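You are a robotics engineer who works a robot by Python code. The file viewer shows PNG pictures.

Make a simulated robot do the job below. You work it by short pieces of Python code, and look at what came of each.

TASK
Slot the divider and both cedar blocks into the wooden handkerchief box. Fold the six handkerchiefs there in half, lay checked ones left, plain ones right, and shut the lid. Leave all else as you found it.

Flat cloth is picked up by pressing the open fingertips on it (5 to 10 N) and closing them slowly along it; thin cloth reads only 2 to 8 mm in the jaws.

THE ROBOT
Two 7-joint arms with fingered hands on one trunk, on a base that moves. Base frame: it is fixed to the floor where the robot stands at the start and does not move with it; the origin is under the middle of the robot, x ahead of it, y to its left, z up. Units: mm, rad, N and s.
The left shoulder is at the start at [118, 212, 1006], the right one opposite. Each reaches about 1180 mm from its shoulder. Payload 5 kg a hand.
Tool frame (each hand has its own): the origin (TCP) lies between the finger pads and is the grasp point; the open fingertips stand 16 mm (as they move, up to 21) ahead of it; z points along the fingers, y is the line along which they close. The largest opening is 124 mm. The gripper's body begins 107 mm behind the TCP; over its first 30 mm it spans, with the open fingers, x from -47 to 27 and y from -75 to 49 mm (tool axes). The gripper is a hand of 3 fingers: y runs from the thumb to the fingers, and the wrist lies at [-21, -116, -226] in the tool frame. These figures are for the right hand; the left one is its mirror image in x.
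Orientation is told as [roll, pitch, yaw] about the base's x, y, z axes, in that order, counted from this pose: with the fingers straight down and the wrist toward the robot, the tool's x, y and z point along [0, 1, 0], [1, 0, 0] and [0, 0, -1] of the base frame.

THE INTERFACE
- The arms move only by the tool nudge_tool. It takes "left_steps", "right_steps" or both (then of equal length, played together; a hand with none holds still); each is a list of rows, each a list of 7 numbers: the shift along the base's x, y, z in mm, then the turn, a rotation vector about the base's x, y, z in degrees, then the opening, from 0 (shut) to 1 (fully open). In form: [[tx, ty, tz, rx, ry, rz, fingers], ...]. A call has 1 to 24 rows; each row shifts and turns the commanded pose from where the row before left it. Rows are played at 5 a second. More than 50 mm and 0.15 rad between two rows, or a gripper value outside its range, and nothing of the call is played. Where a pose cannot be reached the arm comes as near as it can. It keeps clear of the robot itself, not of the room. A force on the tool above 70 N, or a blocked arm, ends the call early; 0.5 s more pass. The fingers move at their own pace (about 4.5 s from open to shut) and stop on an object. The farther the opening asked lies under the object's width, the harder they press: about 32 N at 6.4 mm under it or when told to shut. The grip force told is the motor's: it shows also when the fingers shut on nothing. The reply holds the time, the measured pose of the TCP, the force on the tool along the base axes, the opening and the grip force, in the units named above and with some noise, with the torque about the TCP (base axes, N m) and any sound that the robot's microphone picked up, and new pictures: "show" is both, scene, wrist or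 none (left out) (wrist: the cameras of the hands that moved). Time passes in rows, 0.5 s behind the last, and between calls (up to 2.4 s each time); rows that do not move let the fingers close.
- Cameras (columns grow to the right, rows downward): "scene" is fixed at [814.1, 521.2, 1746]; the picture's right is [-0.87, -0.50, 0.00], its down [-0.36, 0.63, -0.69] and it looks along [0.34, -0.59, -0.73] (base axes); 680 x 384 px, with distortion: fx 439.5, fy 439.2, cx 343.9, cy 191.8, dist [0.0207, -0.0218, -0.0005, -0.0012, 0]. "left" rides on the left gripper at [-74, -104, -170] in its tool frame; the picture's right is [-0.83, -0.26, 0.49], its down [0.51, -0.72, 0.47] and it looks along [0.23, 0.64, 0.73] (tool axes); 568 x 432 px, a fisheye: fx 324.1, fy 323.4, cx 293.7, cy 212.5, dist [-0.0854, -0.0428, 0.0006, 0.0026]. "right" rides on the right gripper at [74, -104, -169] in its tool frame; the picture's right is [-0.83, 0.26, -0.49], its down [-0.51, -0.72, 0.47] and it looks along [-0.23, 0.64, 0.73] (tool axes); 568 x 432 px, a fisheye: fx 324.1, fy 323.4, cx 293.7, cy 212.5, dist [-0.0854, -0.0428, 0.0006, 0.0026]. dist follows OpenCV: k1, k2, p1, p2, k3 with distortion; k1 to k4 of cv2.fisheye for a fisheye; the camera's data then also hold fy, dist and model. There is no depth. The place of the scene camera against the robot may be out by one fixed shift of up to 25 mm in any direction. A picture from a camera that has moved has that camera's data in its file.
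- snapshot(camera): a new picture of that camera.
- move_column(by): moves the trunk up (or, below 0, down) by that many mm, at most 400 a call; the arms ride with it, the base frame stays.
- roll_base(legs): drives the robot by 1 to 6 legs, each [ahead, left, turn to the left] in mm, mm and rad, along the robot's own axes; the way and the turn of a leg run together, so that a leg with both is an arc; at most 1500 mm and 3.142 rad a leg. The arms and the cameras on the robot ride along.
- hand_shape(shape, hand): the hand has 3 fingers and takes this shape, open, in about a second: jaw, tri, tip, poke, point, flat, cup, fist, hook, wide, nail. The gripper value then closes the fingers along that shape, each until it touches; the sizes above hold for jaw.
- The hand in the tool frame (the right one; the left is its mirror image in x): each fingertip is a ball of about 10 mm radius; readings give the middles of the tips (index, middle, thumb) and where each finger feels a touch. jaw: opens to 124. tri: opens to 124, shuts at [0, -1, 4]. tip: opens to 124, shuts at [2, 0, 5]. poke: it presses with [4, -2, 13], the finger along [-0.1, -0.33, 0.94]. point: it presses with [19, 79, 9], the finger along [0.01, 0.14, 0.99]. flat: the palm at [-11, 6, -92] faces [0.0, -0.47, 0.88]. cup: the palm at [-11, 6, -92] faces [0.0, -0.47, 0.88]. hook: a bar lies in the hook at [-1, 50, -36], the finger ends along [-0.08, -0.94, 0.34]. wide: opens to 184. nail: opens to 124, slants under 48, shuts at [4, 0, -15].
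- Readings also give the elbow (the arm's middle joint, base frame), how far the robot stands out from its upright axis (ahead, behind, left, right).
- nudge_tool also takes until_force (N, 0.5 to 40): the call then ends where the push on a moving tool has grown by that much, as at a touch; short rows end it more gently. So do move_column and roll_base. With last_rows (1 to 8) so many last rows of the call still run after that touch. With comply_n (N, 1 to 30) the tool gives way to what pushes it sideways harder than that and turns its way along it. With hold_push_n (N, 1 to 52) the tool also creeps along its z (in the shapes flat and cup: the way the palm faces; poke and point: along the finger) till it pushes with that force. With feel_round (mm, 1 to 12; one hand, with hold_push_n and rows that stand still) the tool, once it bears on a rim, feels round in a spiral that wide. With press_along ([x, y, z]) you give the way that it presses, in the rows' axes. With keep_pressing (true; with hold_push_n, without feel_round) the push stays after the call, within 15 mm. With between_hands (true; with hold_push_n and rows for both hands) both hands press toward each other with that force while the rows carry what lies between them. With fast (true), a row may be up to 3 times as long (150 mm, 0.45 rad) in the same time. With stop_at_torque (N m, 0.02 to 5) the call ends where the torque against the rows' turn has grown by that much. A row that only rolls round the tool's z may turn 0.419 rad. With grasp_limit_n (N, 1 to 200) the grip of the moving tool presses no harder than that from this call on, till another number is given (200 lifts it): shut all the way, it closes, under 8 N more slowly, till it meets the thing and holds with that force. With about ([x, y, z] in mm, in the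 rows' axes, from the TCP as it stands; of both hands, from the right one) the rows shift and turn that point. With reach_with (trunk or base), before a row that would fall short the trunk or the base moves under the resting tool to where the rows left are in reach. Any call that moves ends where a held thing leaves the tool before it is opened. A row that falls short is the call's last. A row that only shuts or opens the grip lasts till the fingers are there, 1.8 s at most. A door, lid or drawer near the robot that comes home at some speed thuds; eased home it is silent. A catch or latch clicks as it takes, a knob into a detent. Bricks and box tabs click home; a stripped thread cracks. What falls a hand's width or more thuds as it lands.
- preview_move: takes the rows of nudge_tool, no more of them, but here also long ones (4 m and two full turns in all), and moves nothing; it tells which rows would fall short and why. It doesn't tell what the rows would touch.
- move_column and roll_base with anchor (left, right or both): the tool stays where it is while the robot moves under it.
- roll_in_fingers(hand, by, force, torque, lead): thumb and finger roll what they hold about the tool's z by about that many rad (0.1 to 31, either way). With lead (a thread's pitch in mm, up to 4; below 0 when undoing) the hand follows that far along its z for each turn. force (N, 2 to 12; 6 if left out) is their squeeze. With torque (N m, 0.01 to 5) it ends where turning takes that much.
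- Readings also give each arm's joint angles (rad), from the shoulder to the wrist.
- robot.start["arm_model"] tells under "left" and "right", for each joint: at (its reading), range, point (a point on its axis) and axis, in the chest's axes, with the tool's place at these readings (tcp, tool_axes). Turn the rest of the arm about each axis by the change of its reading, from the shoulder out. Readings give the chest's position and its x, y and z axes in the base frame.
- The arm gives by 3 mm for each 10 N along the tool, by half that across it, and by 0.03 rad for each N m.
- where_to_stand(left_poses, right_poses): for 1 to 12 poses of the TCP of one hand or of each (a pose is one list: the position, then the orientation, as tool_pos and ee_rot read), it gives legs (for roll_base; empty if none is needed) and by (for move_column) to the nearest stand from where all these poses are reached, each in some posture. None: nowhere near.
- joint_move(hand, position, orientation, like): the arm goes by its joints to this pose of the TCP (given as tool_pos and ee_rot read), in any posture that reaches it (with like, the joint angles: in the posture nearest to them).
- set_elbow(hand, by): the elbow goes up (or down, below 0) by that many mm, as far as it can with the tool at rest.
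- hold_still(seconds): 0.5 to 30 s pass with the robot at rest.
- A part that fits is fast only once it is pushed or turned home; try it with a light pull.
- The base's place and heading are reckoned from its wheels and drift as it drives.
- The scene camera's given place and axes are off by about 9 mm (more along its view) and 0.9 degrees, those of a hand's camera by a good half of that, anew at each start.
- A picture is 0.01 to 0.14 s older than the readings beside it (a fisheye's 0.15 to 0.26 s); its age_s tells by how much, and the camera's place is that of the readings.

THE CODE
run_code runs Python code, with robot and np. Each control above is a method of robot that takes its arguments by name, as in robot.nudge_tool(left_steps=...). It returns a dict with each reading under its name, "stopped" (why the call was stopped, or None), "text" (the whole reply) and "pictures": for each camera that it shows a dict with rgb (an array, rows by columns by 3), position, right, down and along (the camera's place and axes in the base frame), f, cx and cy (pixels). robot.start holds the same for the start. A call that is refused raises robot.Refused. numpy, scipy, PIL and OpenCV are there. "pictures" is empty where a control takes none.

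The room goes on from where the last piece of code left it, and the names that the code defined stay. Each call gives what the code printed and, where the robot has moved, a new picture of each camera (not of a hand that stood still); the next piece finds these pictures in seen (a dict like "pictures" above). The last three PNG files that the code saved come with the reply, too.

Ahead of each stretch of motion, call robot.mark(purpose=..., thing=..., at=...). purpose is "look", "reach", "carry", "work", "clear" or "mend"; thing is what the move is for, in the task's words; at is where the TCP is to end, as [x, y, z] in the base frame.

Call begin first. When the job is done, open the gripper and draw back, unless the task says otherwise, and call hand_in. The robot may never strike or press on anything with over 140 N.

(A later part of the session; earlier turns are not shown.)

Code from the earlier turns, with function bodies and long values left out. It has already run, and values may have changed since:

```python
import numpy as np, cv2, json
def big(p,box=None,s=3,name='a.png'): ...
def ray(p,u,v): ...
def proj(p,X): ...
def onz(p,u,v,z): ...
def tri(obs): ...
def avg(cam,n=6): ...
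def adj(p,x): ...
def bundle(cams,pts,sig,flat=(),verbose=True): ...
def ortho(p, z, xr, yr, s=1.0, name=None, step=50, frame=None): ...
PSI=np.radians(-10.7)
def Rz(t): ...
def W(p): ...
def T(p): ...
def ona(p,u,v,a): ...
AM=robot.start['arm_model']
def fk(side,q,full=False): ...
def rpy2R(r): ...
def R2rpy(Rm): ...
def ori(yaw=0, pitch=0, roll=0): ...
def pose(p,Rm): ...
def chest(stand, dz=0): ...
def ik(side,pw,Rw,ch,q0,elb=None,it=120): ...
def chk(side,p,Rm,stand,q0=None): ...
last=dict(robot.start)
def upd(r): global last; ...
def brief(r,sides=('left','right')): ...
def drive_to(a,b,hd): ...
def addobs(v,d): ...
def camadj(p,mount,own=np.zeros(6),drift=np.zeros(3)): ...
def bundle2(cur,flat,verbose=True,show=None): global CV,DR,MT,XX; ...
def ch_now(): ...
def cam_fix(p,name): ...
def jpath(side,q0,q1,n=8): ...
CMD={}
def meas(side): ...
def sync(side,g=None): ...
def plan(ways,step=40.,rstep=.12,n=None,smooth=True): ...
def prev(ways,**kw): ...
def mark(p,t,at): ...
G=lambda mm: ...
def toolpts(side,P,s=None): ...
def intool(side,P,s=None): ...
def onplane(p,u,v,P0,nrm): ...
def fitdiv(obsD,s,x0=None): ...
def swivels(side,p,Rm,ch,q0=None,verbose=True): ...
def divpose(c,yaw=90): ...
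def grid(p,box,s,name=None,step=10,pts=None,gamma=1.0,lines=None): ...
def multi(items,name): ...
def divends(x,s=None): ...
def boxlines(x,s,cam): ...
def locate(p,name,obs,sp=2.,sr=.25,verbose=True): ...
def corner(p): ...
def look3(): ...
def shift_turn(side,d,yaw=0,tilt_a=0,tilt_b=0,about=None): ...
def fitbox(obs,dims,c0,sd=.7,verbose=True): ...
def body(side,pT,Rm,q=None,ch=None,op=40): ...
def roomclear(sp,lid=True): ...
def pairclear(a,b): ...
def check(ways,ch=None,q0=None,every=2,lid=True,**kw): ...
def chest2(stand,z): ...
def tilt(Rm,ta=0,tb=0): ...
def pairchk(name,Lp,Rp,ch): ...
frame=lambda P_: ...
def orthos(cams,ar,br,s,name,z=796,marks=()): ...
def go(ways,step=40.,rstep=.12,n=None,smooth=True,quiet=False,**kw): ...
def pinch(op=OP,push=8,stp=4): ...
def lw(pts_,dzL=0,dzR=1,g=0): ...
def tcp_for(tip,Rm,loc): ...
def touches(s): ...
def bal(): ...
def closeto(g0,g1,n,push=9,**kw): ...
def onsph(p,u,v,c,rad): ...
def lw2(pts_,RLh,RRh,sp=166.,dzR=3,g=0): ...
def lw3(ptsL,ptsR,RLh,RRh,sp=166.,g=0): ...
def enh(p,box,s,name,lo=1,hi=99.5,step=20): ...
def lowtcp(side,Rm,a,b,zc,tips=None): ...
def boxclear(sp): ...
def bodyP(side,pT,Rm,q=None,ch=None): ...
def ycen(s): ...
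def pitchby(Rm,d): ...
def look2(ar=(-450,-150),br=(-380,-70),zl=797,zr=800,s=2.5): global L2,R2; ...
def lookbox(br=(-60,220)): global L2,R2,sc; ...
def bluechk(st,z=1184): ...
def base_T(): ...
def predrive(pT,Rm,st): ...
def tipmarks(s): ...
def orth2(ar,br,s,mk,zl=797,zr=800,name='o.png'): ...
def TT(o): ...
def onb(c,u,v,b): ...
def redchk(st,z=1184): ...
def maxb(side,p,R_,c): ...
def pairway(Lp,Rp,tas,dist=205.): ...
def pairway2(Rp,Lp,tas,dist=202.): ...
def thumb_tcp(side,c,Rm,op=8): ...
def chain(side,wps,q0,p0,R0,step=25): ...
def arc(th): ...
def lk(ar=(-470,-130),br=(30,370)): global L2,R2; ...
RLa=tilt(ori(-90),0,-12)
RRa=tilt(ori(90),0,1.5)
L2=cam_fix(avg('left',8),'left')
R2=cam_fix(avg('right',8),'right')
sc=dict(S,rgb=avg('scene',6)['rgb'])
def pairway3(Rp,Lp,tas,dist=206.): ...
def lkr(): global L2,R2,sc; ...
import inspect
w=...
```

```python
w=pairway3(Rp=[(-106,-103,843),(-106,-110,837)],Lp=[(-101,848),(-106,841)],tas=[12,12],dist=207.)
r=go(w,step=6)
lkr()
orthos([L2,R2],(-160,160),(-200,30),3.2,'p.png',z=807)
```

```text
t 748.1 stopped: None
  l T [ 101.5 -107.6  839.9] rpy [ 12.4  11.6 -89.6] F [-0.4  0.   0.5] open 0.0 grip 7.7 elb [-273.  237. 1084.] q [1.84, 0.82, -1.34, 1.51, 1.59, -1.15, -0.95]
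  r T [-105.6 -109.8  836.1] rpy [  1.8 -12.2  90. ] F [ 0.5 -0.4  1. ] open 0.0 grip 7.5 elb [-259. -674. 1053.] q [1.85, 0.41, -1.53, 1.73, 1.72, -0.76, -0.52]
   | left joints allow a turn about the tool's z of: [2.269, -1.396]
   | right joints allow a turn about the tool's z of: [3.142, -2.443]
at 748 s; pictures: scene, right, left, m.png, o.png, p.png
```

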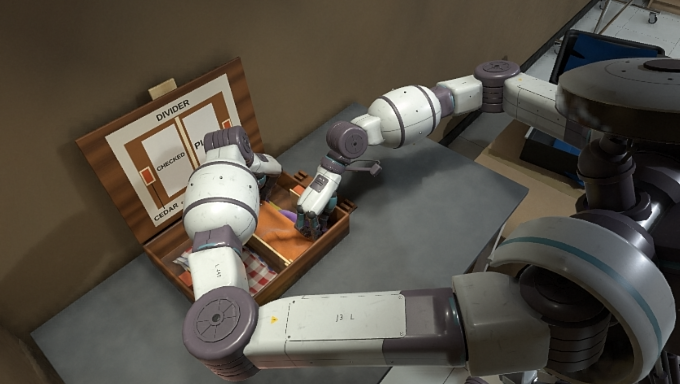

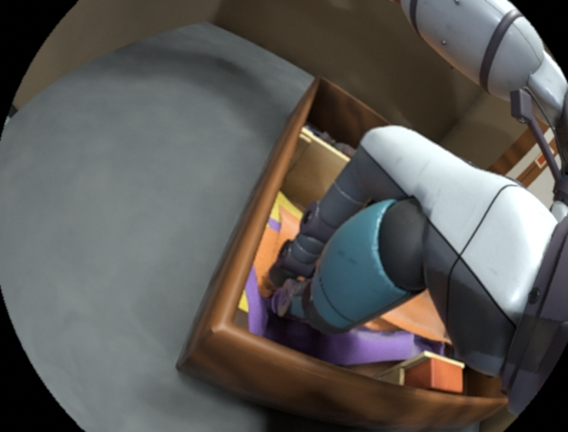

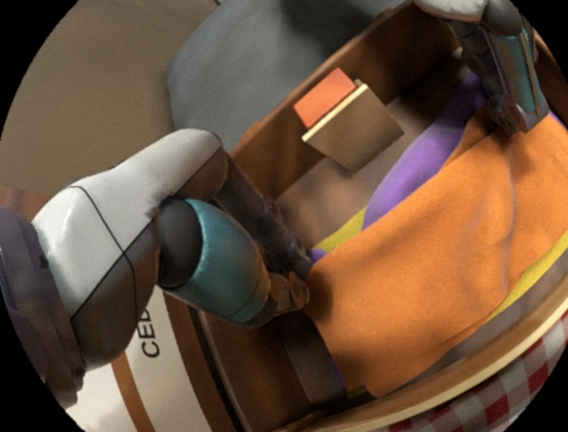

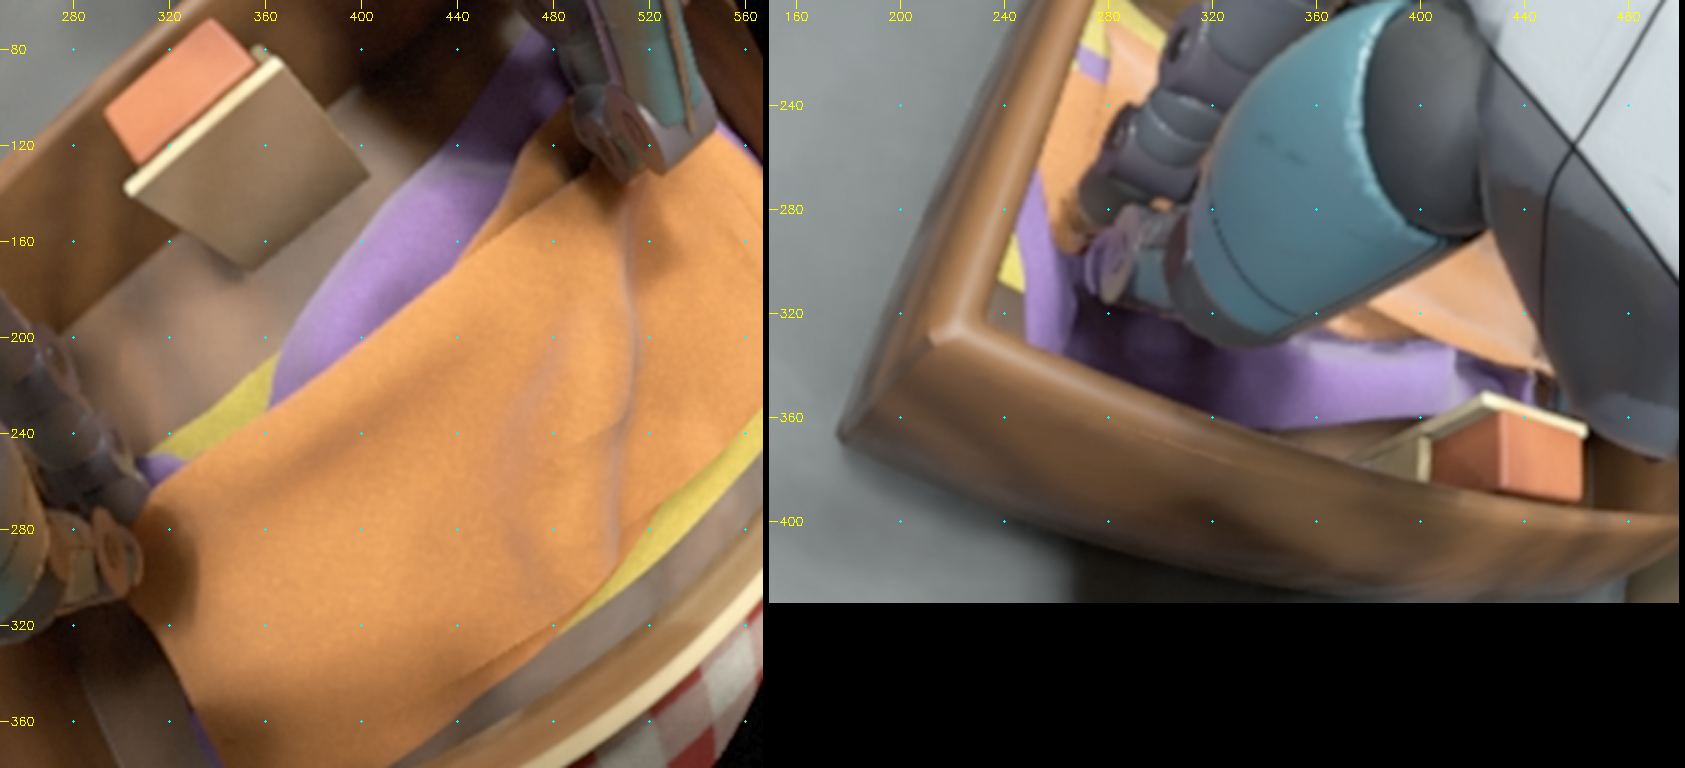

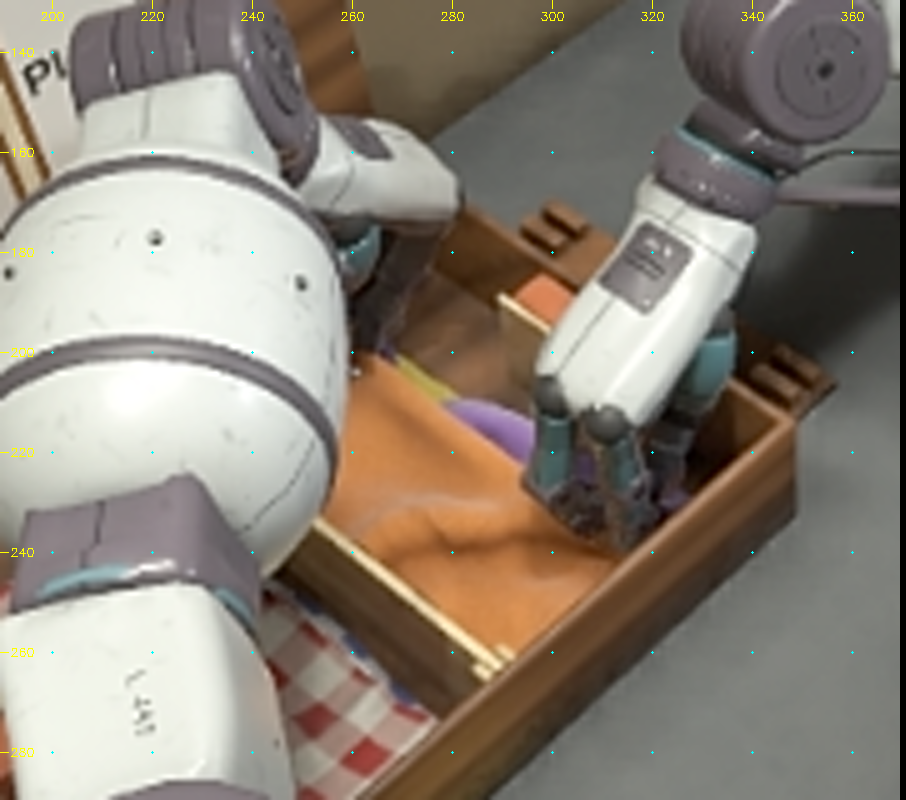

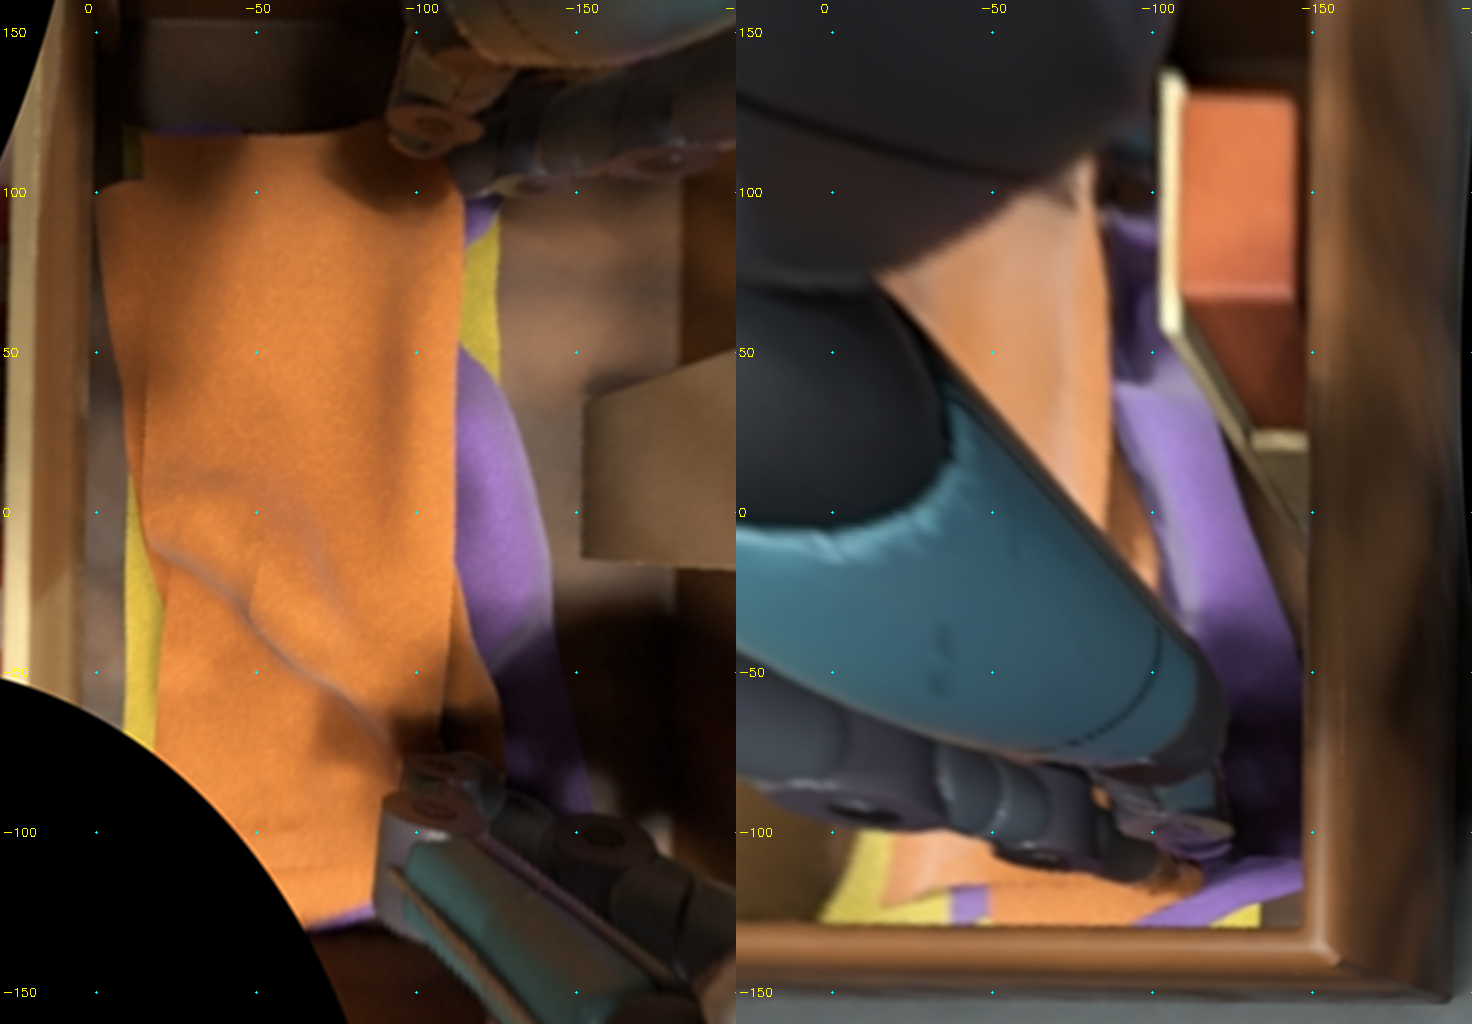

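```python
mark('clear','orange plain handkerchief',[-104,-114,890])
r=go({'left':[(None,None,G(21))],'right':[(None,None,G(21))]},n=[2])
w={'left':[([99,-108,860],None,None),([97,-110,895],None,None)],'right':[([-105,-112,857],None,None),([-104,-114,892],None,None)]}
r=go(w,step=10)
lkr()
orthos([L2,R2],(-160,160),(-200,30),3.2,'p.png',z=807)
```

```text
t 749.2 stopped: None
  l T [ 101.2 -107.4  840. ] rpy [ 12.4  11.6 -89.6] F [-0.3 -0.2  0.7] open 20.6 grip 0.0 elb [-273.  237. 1084.] q [1.84, 0.82, -1.34, 1.51, 1.59, -1.15, -0.95]
  r T [-105.8 -109.6  836. ] rpy [  1.8 -12.2  90. ] F [ 0.3 -0.4  0.8] open 20.8 grip 0.2 elb [-259. -674. 1053.] q [1.85, 0.41, -1.53, 1.73, 1.72, -0.76, -0.52]
   | left_mean force: [-0.29, 0.05, 0.65]
   | right_mean force: [0.39, -0.39, 0.85]
   | left joints allow a turn about the tool's z of: [2.269, -1.396]
   | right joints allow a turn about the tool's z of: [3.142, -2.443]
t 751.0 stopped: None
  l T [  96.6 -111.5  894.8] rpy [ 12.5  11.5 -89.6] F [-0.4  0.1  0.7] open 20.6 grip 0.0 elb [-271.  241. 1107.] q [1.91, 0.83, -1.32, 1.54, 1.62, -1.21, -0.91]
  r T [-104.4 -113.8  891.7] rpy [  1.7 -12.2  90. ] F [ 0.5 -0.4  0.5] open 20.8 grip 0.0 elb [-253. -680. 1083.] q [1.92, 0.42, -1.5, 1.76, 1.76, -0.81, -0.48]
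   | left joints allow a turn about the tool's z of: [2.269, -1.396]
   | right joints allow a turn about the tool's z of: [3.142, -2.094]
at 751 s; pictures: scene, right, left, m.png, o.png, p.png
```

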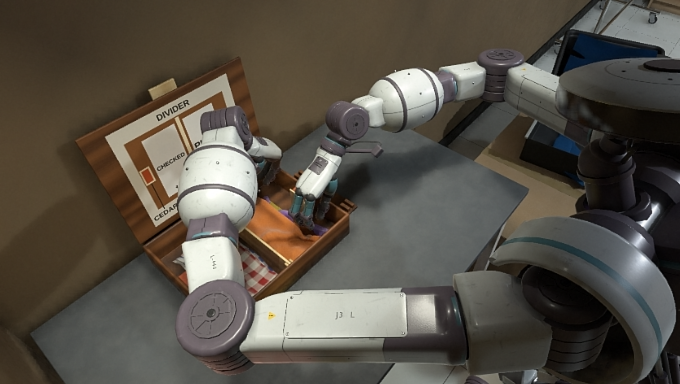

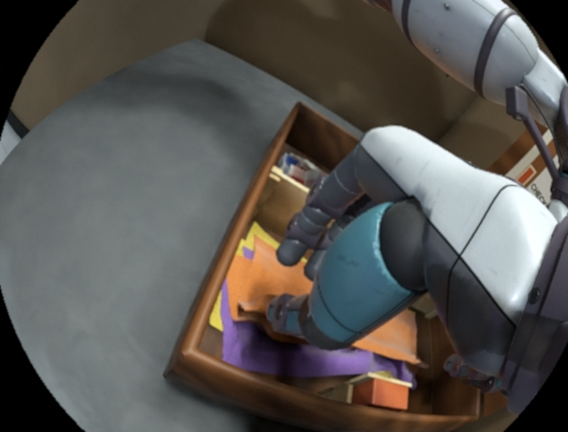

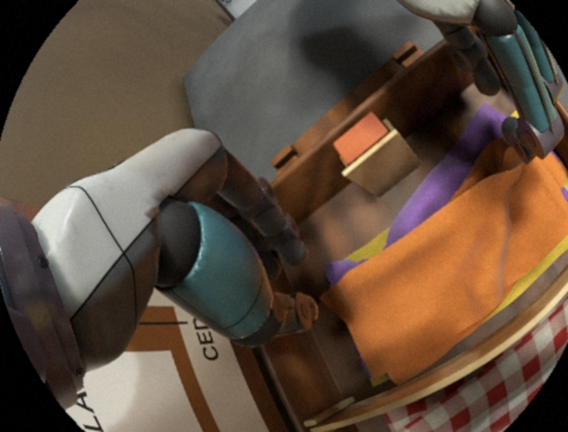

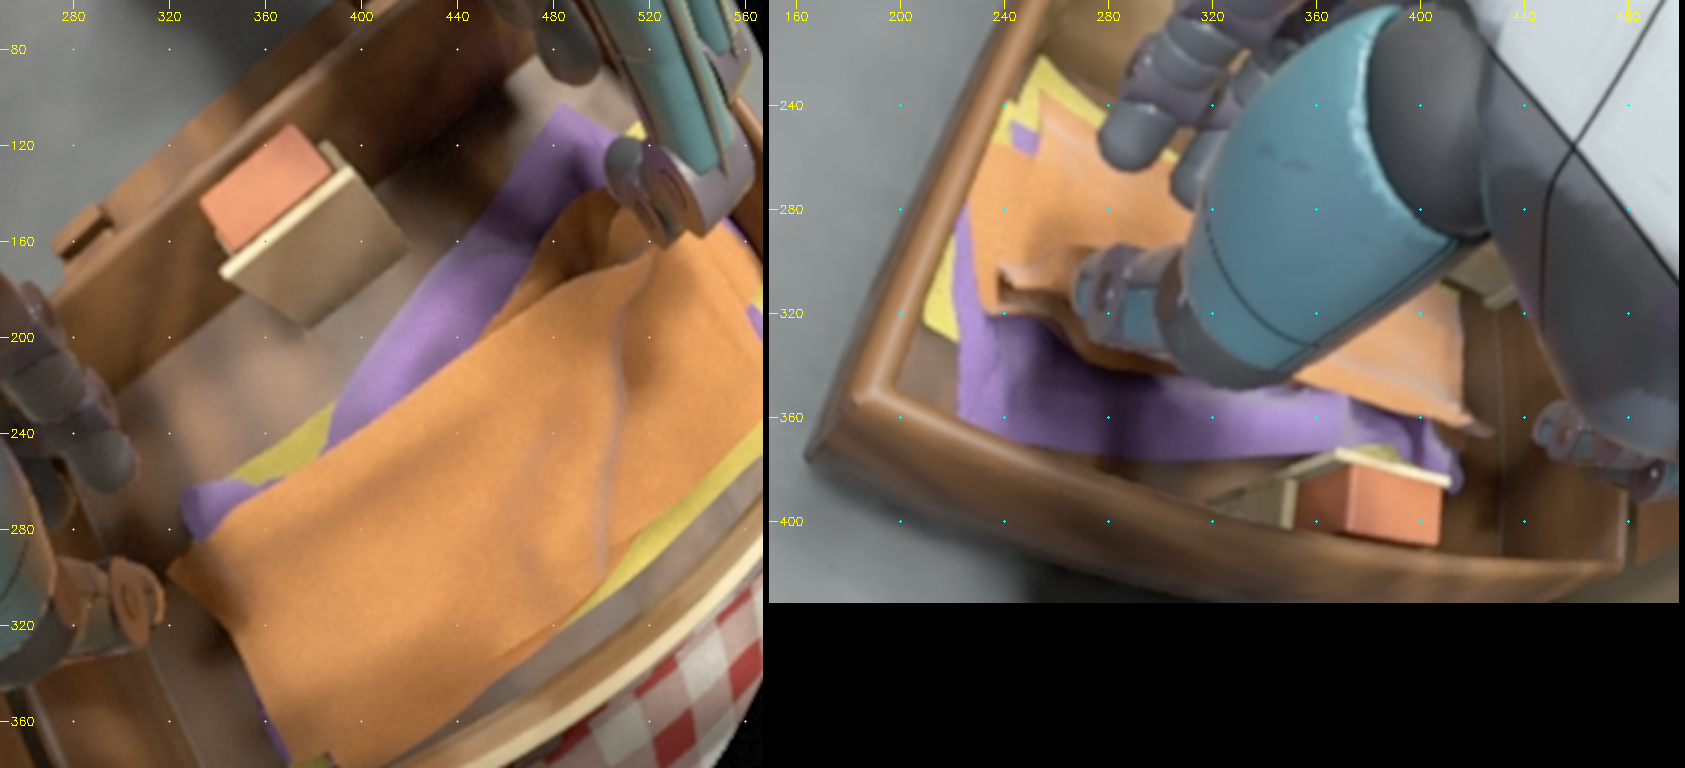

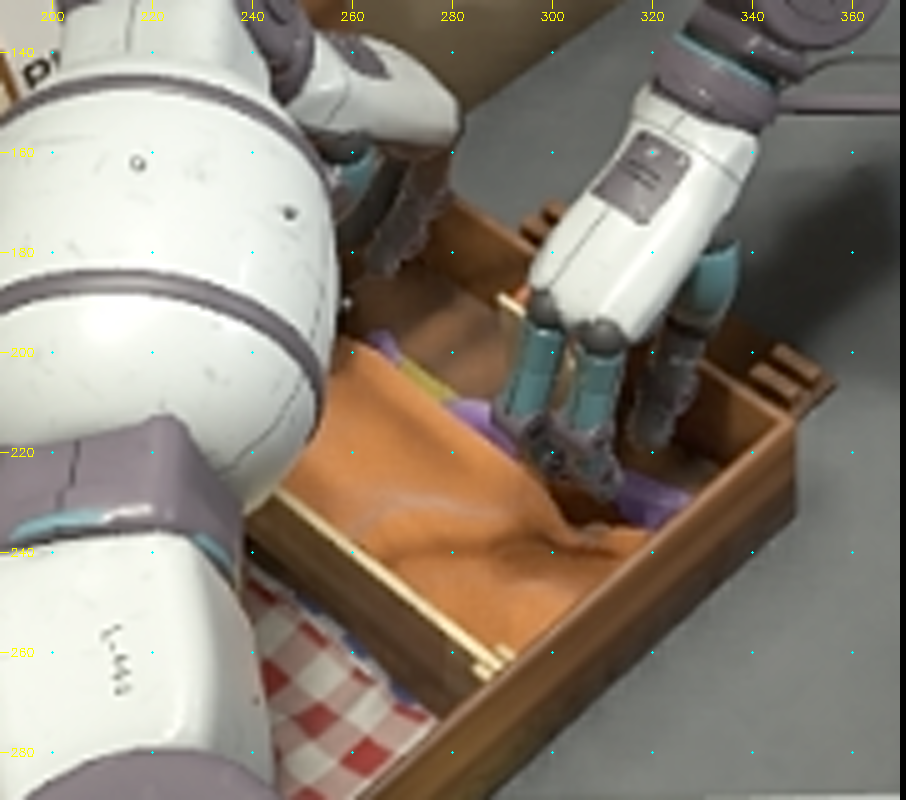

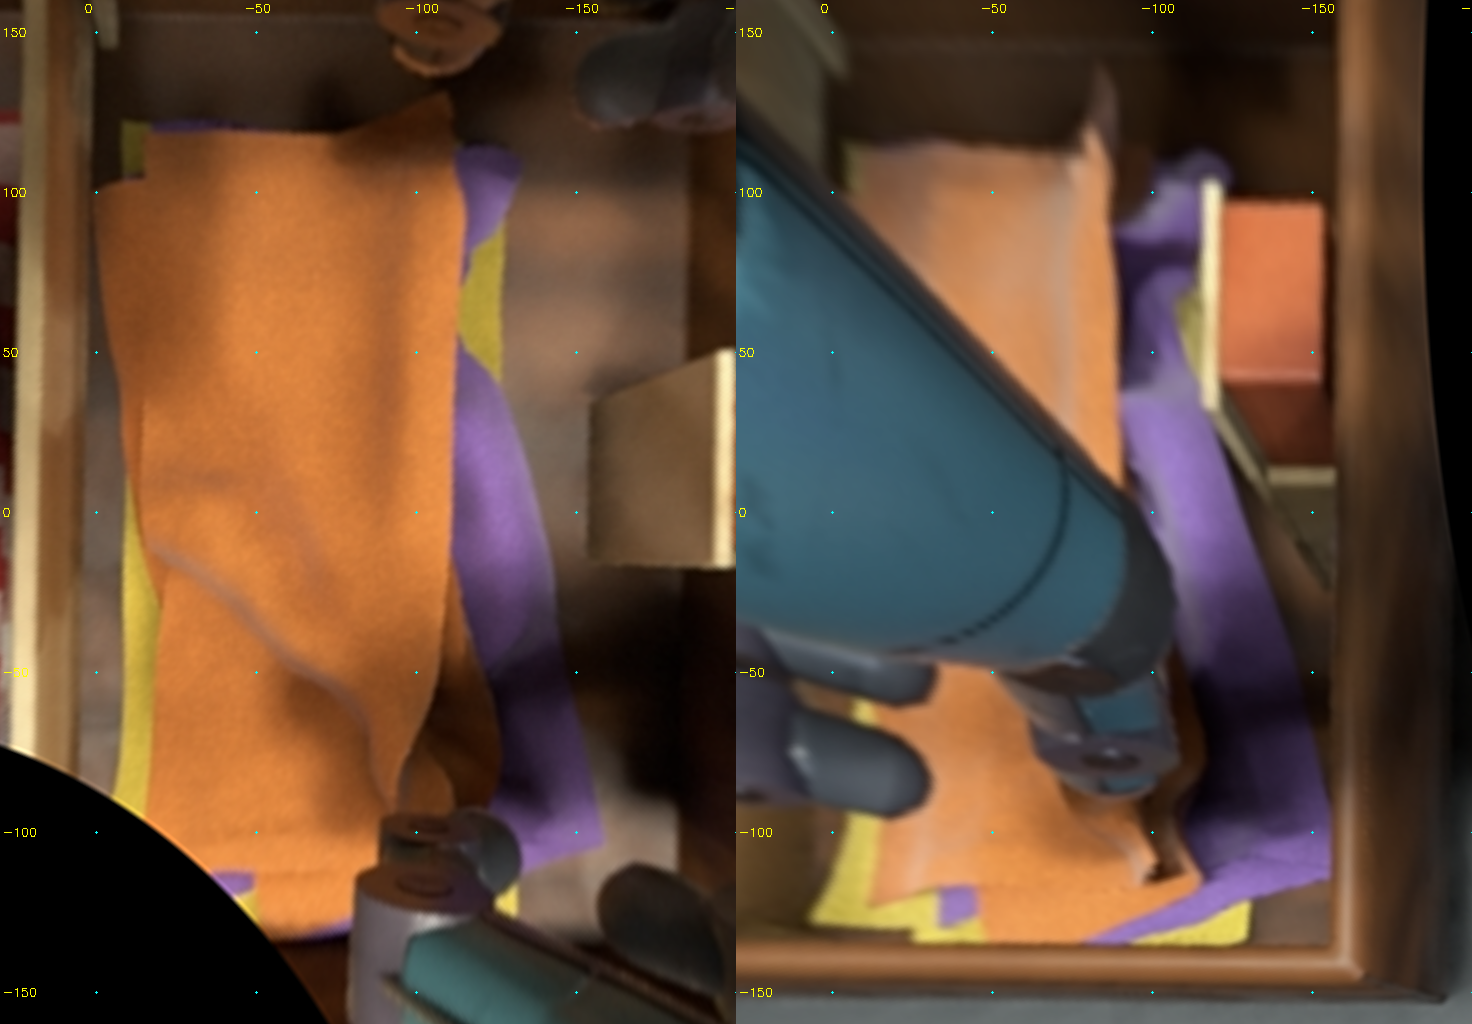

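```python
multi([(R2,(210,220,450,400),6.5,dict(step=20,gamma=.7))],'m.png')
multi([(L2,(300,100,568,400),4.2,dict(step=20,gamma=.8))],'o.png')
print('far tip',TT([(L2,320,297),(R2,427,366)]))
print('far tip sc',TT([(L2,320,297),(sc,257.5,197.5)]))
print('ridge',TT([(sc,273,238),(L2,507,222)]))
for nm,c,u,v in [('A',R2,254.5,234),('B',R2,236,254),('lobe1',R2,239,302),('lobe2',R2,232,318)]:
    print(nm,[np.round(T(onz(c,u,v,z))) .tolist() for z in (805,812,820)])
print(T(R2['position']),T(L2['position']))
```

```text
far tip (array([ 114., -100.,  828.]), [4.5, 4.5])
far tip sc (array([ 139., -119.,  784.]), [4.2, 4.2])
ridge (array([-38., -47., 831.]), [16.1, 16.1])
A [[-122.0, -9.0, 805.0], [-124.0, -16.0, 812.0], [-126.0, -24.0, 820.0]]
B [[-133.0, -46.0, 805.0], [-134.0, -52.0, 812.0], [-135.0, -59.0, 820.0]]
lobe1 [[-115.0, -95.0, 805.0], [-117.0, -99.0, 812.0], [-119.0, -105.0, 820.0]]
lobe2 [[-116.0, -113.0, 805.0], [-118.0, -117.0, 812.0], [-120.0, -122.0, 820.0]]
[-169.8 -250.2 1038.6] [ -12.1  -35.6 1064.1]
at 751 s; pictures: m.png, o.png
```

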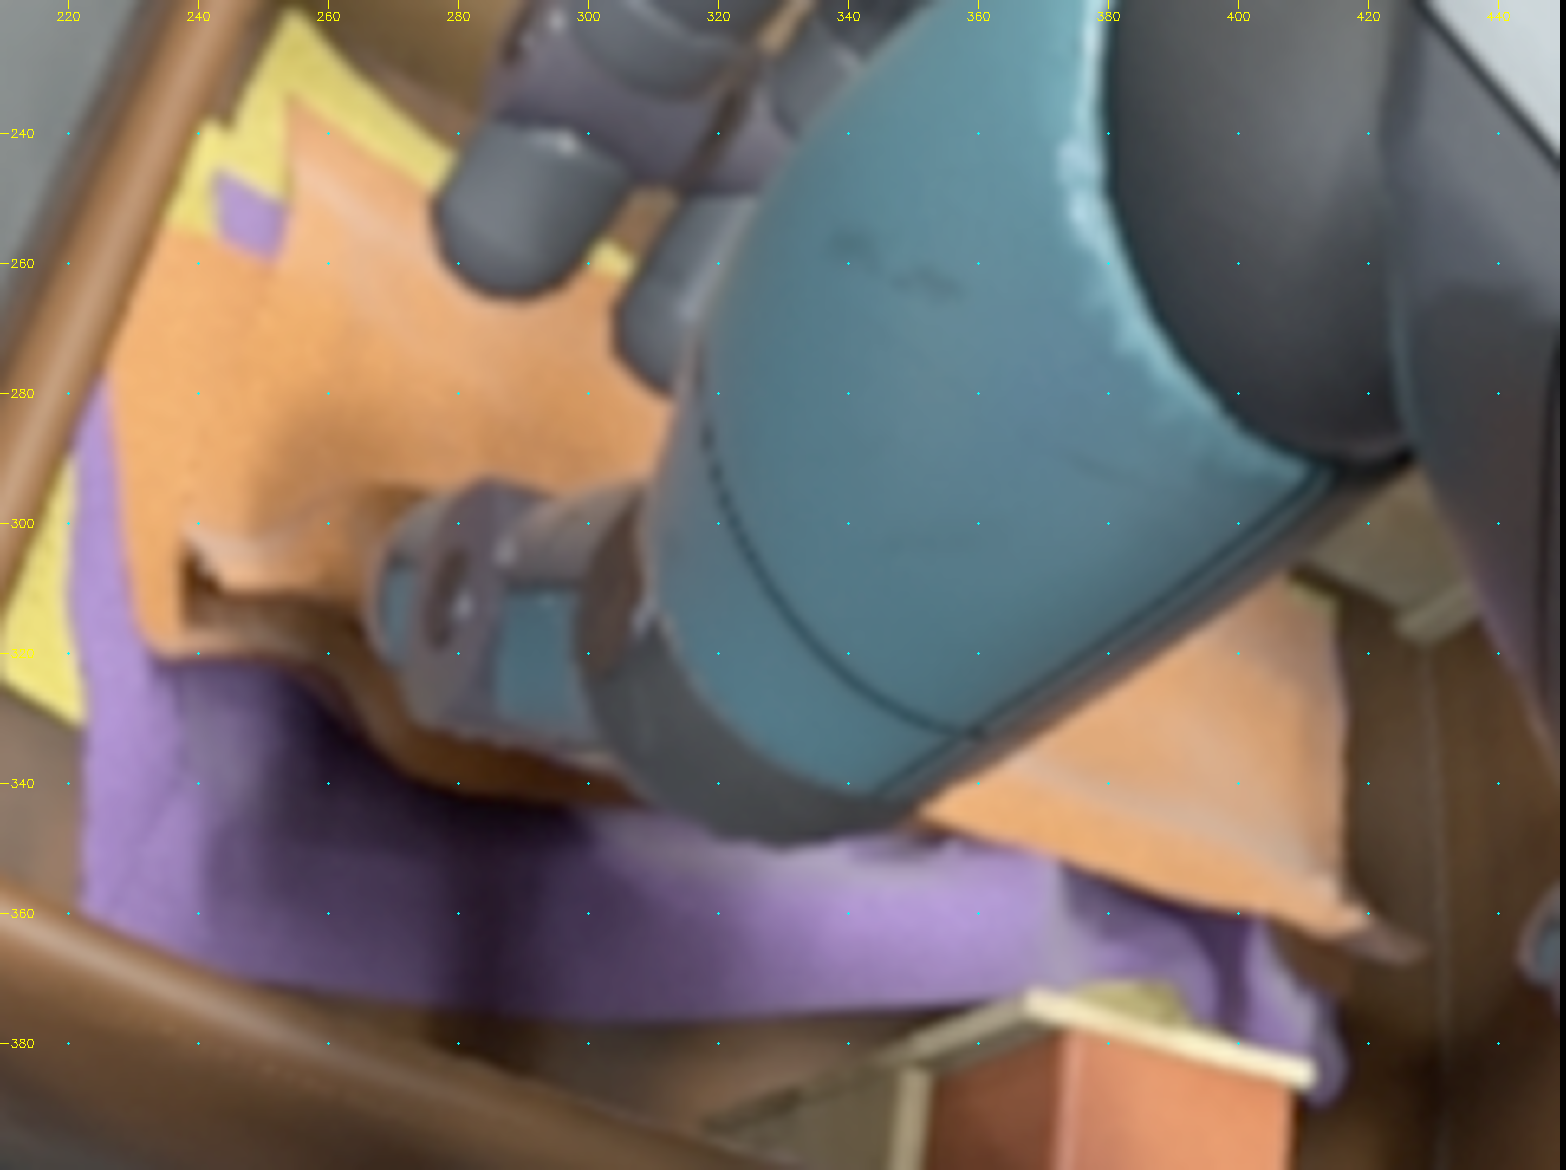

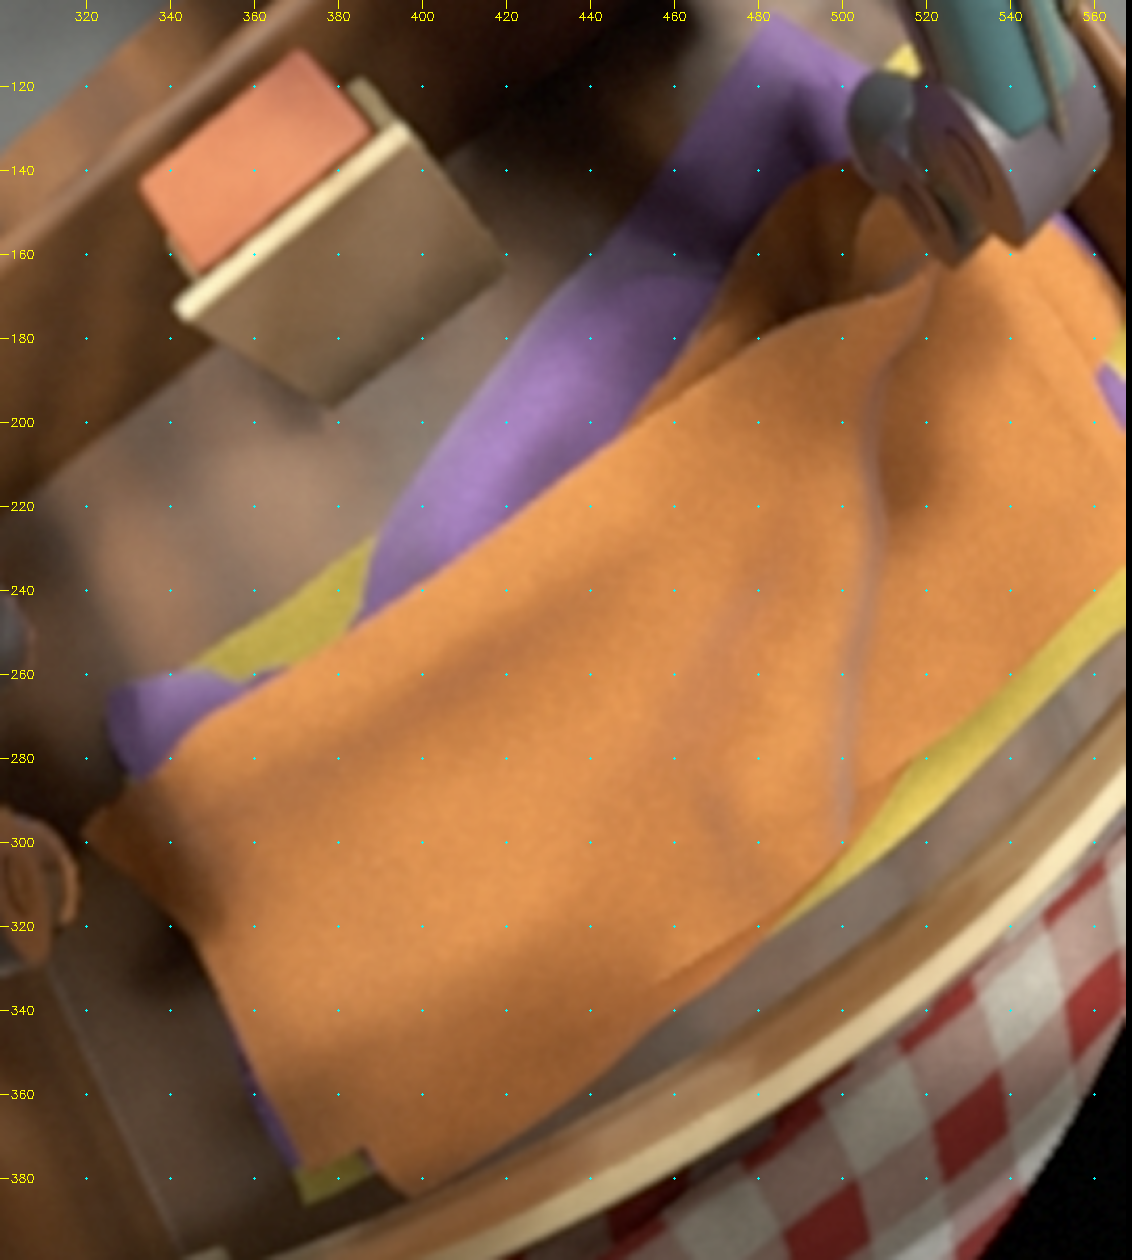

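```python
for s in('left','right'):
    print(s,[np.round(j['range'],2).tolist() for j in robot.start['arm_model'][s]['joints']] if 'joints' in robot.start['arm_model'][s] else robot.start['arm_model'][s].keys())
ch=ch_now()
for s in('left','right'):
    q=np.array(last[s+'_joint angles']);Pj=T(fk(s,q,True)[2]@ch[0].T+ch[1]);print(s,Pj.round().tolist())
multi([(sc,(60,40,280,260),4.5,dict(step=20,gamma=.8))],'o.png')
```

```text
left dict_keys(['at', 'range', 'point', 'axis', 'slides', 'tcp', 'tool_axes'])
right dict_keys(['at', 'range', 'point', 'axis', 'slides', 'tcp', 'tool_axes'])
left [[-649.0, -140.0, 1174.0], [-642.0, -56.0, 1174.0], [-538.0, 41.0, 1153.0], [-271.0, 240.0, 1107.0], [-145.0, 167.0, 1113.0], [68.0, -43.0, 1138.0], [78.0, -67.0, 1089.0]]
right [[-672.0, -395.0, 1174.0], [-679.0, -478.0, 1174.0], [-557.0, -548.0, 1147.0], [-254.0, -680.0, 1083.0], [-174.0, -558.0, 1080.0], [-76.0, -274.0, 1087.0], [-78.0, -232.0, 1051.0]]
at 751 s; pictures: o.png
```

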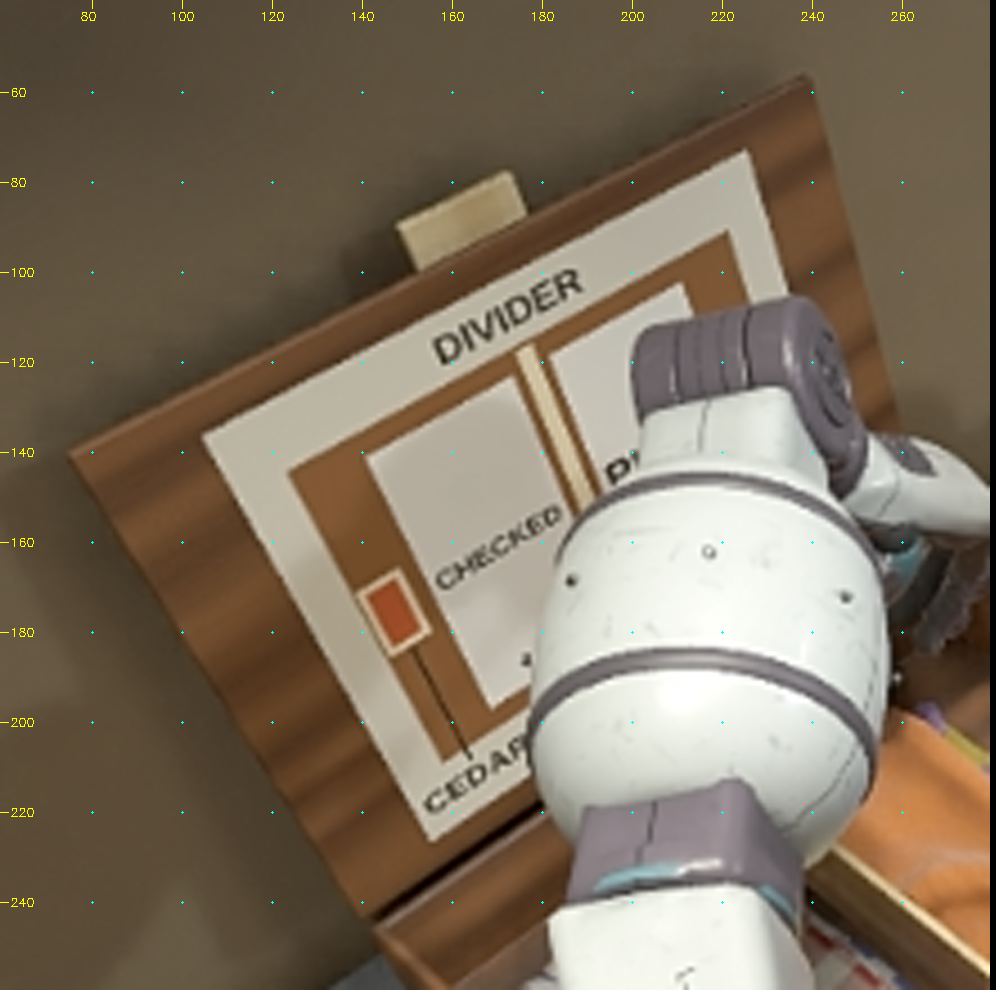

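```python
print({s:np.round(AM[s]['range'],2).tolist() for s in AM})
def arcp(th,r=335,b=0): return [155-r*np.sin(np.radians(th)),b,875+r*np.cos(np.radians(th))]
for s,yaw in(('left',-20),('left',-35),('right',20),('right',35)):
    print(s,yaw)
    q0=np.array(last[s+'_joint angles'])
    pre=[([40,-60,1000],tilt(RLa,12))] if s=='left' else [([-90,-90,980],tilt(RRa,0))]
    Rl=lambda p:tilt(ori(yaw),0,-p)
    wps=pre+[([90,0,1200],Rl(45))]+[(arcp(th),Rl(p)) for th,p in((-6,45),(20,45),(45,45),(70,50),(90,55))]
    chain(s,wps,q0,CMD[s][0],CMD[s][1])
```

```text
{'left': [[-1.15, 2.97], [-0.4, 2.57], [-2.57, 2.57], [0.03, 2.51], [-2.86, 2.86], [-2.01, 2.01], [-3.0, 3.0]], 'right': [[-1.15, 2.97], [-0.4, 2.57], [-2.57, 2.57], [0.03, 2.51], [-2.86, 2.86], [-2.01, 2.01], [-3.0, 3.0]]}
left -20
[  40  -60 1000] err 0.0 q [ 2.   1.  -1.3  1.7  1.7 -1.4 -0.9] elb [-312.  291. 1150.] {}
[  90    0 1200] err 0.0 q [ 1.9  1.2 -1.   2.1  0.6 -0.8  0.7] elb [-425.  371. 1151.] {}
[ 190.    0. 1208.] err 0.0 q [ 1.9  1.1 -1.1  1.8  0.7 -0.8  0.6] elb [-358.  330. 1145.] {'back': (-9, 0), 'lid': (-4, 3)}
[  40.    0. 1190.] err 0.0 q [ 1.9  1.3 -1.   2.2  0.6 -0.9  0.8] elb [-462.  388. 1156.] {}
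[ -82.    0. 1112.] err 24.2 q [ 1.2  1.6 -0.6  2.5  0.4 -0.8  1.1] elb [-570.  418. 1186.] {'left': (17, 17)}
[-160.    0.  990.] err 90.2 q [ 0.2  2.1 -0.4  2.5 -0.9 -1.1  2.3] elb [-489.  355. 1368.] {}
[-180.    0.  875.] err 80.7 q [-0.7  1.7  0.3  2.5 -1.1 -1.2  1.9] elb [-537.  412. 1159.] {'left': (23, 17)}
left -35
[  40  -60 1000] err 0.0 q [ 2.   1.  -1.3  1.7  1.7 -1.4 -0.9] elb [-312.  291. 1150.] {}
[  90    0 1200] err 0.0 q [ 1.9  1.3 -1.1  2.   0.9 -0.7  0.3] elb [-431.  374. 1159.] {}
[ 190.    0. 1208.] err 0.0 q [ 2.   1.1 -1.1  1.8  1.  -0.7  0.1] elb [-361.  332. 1156.] {'back': (-8, 0), 'lid': (-5, 3)}
[  40.    0. 1190.] err 0.0 q [ 1.9  1.4 -1.1  2.2  0.9 -0.7  0.4] elb [-470.  391. 1163.] {}
[ -82.    0. 1112.] err 0.0 q [ 1.8  1.6 -1.1  2.5  0.5 -0.6  0.7] elb [-587.  420. 1186.] {'left': (15, 17)}
[-160.    0.  990.] err 72.6 q [ 0.3  2.1 -0.5  2.5 -1.  -0.9  2.3] elb [-508.  343. 1404.] {}
[-180.    0.  875.] err 66.1 q [-0.2  1.9 -0.2  2.5 -1.1 -1.2  1.9] elb [-471.  385. 1253.] {}
right 20
[-90 -90 980] err 0.0 q [ 2.1  0.3 -1.5  1.7  1.8 -1.  -0.3] elb [-221. -619. 1177.] {}
[  90    0 1200] err 0.0 q [ 2.3  0.  -1.5  1.6  0.4 -1.3  1.2] elb [-208. -497. 1262.] {}
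[ 190.    0. 1208.] err 0.0 q [ 2.3 -0.  -1.5  1.3  0.4 -1.1  1.1] elb [-207. -469. 1256.] {'back': (-9, 0), 'lid': (-4, 3)}
[  40.    0. 1190.] err 0.0 q [ 2.3  0.  -1.5  1.7  0.4 -1.4  1.3] elb [-208. -502. 1261.] {}
[ -82.    0. 1112.] err 0.0 q [ 2.2  0.  -1.6  2.   0.3 -1.7  1.4] elb [-203. -488. 1229.] {}
[-160.    0.  990.] err 0.0 q [ 2.1 -0.1 -1.8  2.1  0.  -1.9  1.6] elb [-201. -442. 1164.] {}
[-180.    0.  875.] err 0.0 q [ 2.  -0.2 -2.1  2.  -0.2 -2.   1.7] elb [-211. -406. 1098.] {}
right 35
[-90 -90 980] err 0.0 q [ 2.1  0.3 -1.5  1.7  1.8 -1.  -0.3] elb [-221. -619. 1177.] {}
[  90    0 1200] err 0.0 q [ 2.3  0.1 -1.5  1.6  0.5 -1.1  1. ] elb [-212. -518. 1273.] {}
[ 190.    0. 1208.] err 0.0 q [ 2.3  0.  -1.5  1.3  0.5 -0.9  0.9] elb [-209. -486. 1268.] {'back': (-8, 0), 'lid': (-5, 3)}
[  40.    0. 1190.] err 0.0 q [ 2.3  0.1 -1.5  1.7  0.5 -1.2  1. ] elb [-213. -525. 1274.] {}
[ -82.    0. 1112.] err 0.0 q [ 2.3  0.1 -1.6  2.   0.3 -1.5  1.2] elb [-206. -516. 1243.] {}
[-160.    0.  990.] err 0.0 q [ 2.1 -0.  -1.8  2.1  0.1 -1.7  1.4] elb [-200. -473. 1174.] {}
[-180.    0.  875.] err 0.0 q [ 2.  -0.1 -2.1  2.1 -0.2 -1.8  1.5] elb [-206. -438. 1105.] {}
at 751 s; pictures: none, as the robot has not moved
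```

```python
Rs=tilt(RRa,0)
def tipsz(Rm,op): return [ (Rm@np.array(v))@Rz(PSI) for v in ([12,op/2+10.5,4.5],[-13,op/2+10.5,4.7],[4,-op/2-12,3.7])]
for ta in (0,-1,-2): print(ta,[np.round(x,1) for x in tipsz(tilt(RRa,ta),31)])
w={'right':[([-76,-90,865],tilt(RRa,2),G(32)),([-72,-86,846],tilt(RRa,-1),None)]}
check(w,step=15,every=1)
for b,op in((-86,32),(-105,70)):
    print(boxclear(body('right',np.array([-72,b,822]),tilt(RRa,-1),op=op)))
mk=[np.array([-72,-86,822])+x for x in tipsz(tilt(RRa,-1),32)]
print(np.round(mk))
orthos([L2,R2],(-160,160),(-200,30),3.2,'p.png',z=818,marks=mk)
```

```text
0 [array([-12.1,  26. ,  -4.2]), array([12.9, 26. , -5. ]), array([ -4.1, -27.5,  -3.6])]
-1 [array([-12.1,  25.9,  -4.6]), array([12.9, 25.9, -5.5]), array([ -4.1, -27.6,  -3.1])]
-2 [array([-12.1,  25.8,  -5.1]), array([12.9, 25.8, -5.9]), array([ -4.1, -27.6,  -2.6])]
0 (71, 11, 7) l e0 elb[-269, 239, 1108] {} | r e0 elb[-245, -663, 1091] {}
1 (64, 11, 7) l e0 elb[-269, 239, 1108] {} | r e0 elb[-237, -647, 1097] {}
2 (61, 11, 7) l e0 elb[-269, 239, 1108] {} | r e0 elb[-231, -632, 1102] {}
3 (59, 11, 8) l e0 elb[-269, 239, 1108] {} | r e0 elb[-226, -619, 1106] {}
4 (59, 7, 9) l e0 elb[-269, 239, 1108] {} | r e0 elb[-223, -611, 1107] {}
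5 (56, 7, 9) l e0 elb[-269, 239, 1108] {} | r e0 elb[-221, -603, 1106] {}
{}
{'rwall': (9, 4)}
[[ -84.  -60.  817.]
 [ -59.  -60.  816.]
 [ -76. -114.  819.]]
at 751 s; pictures: p.png
```

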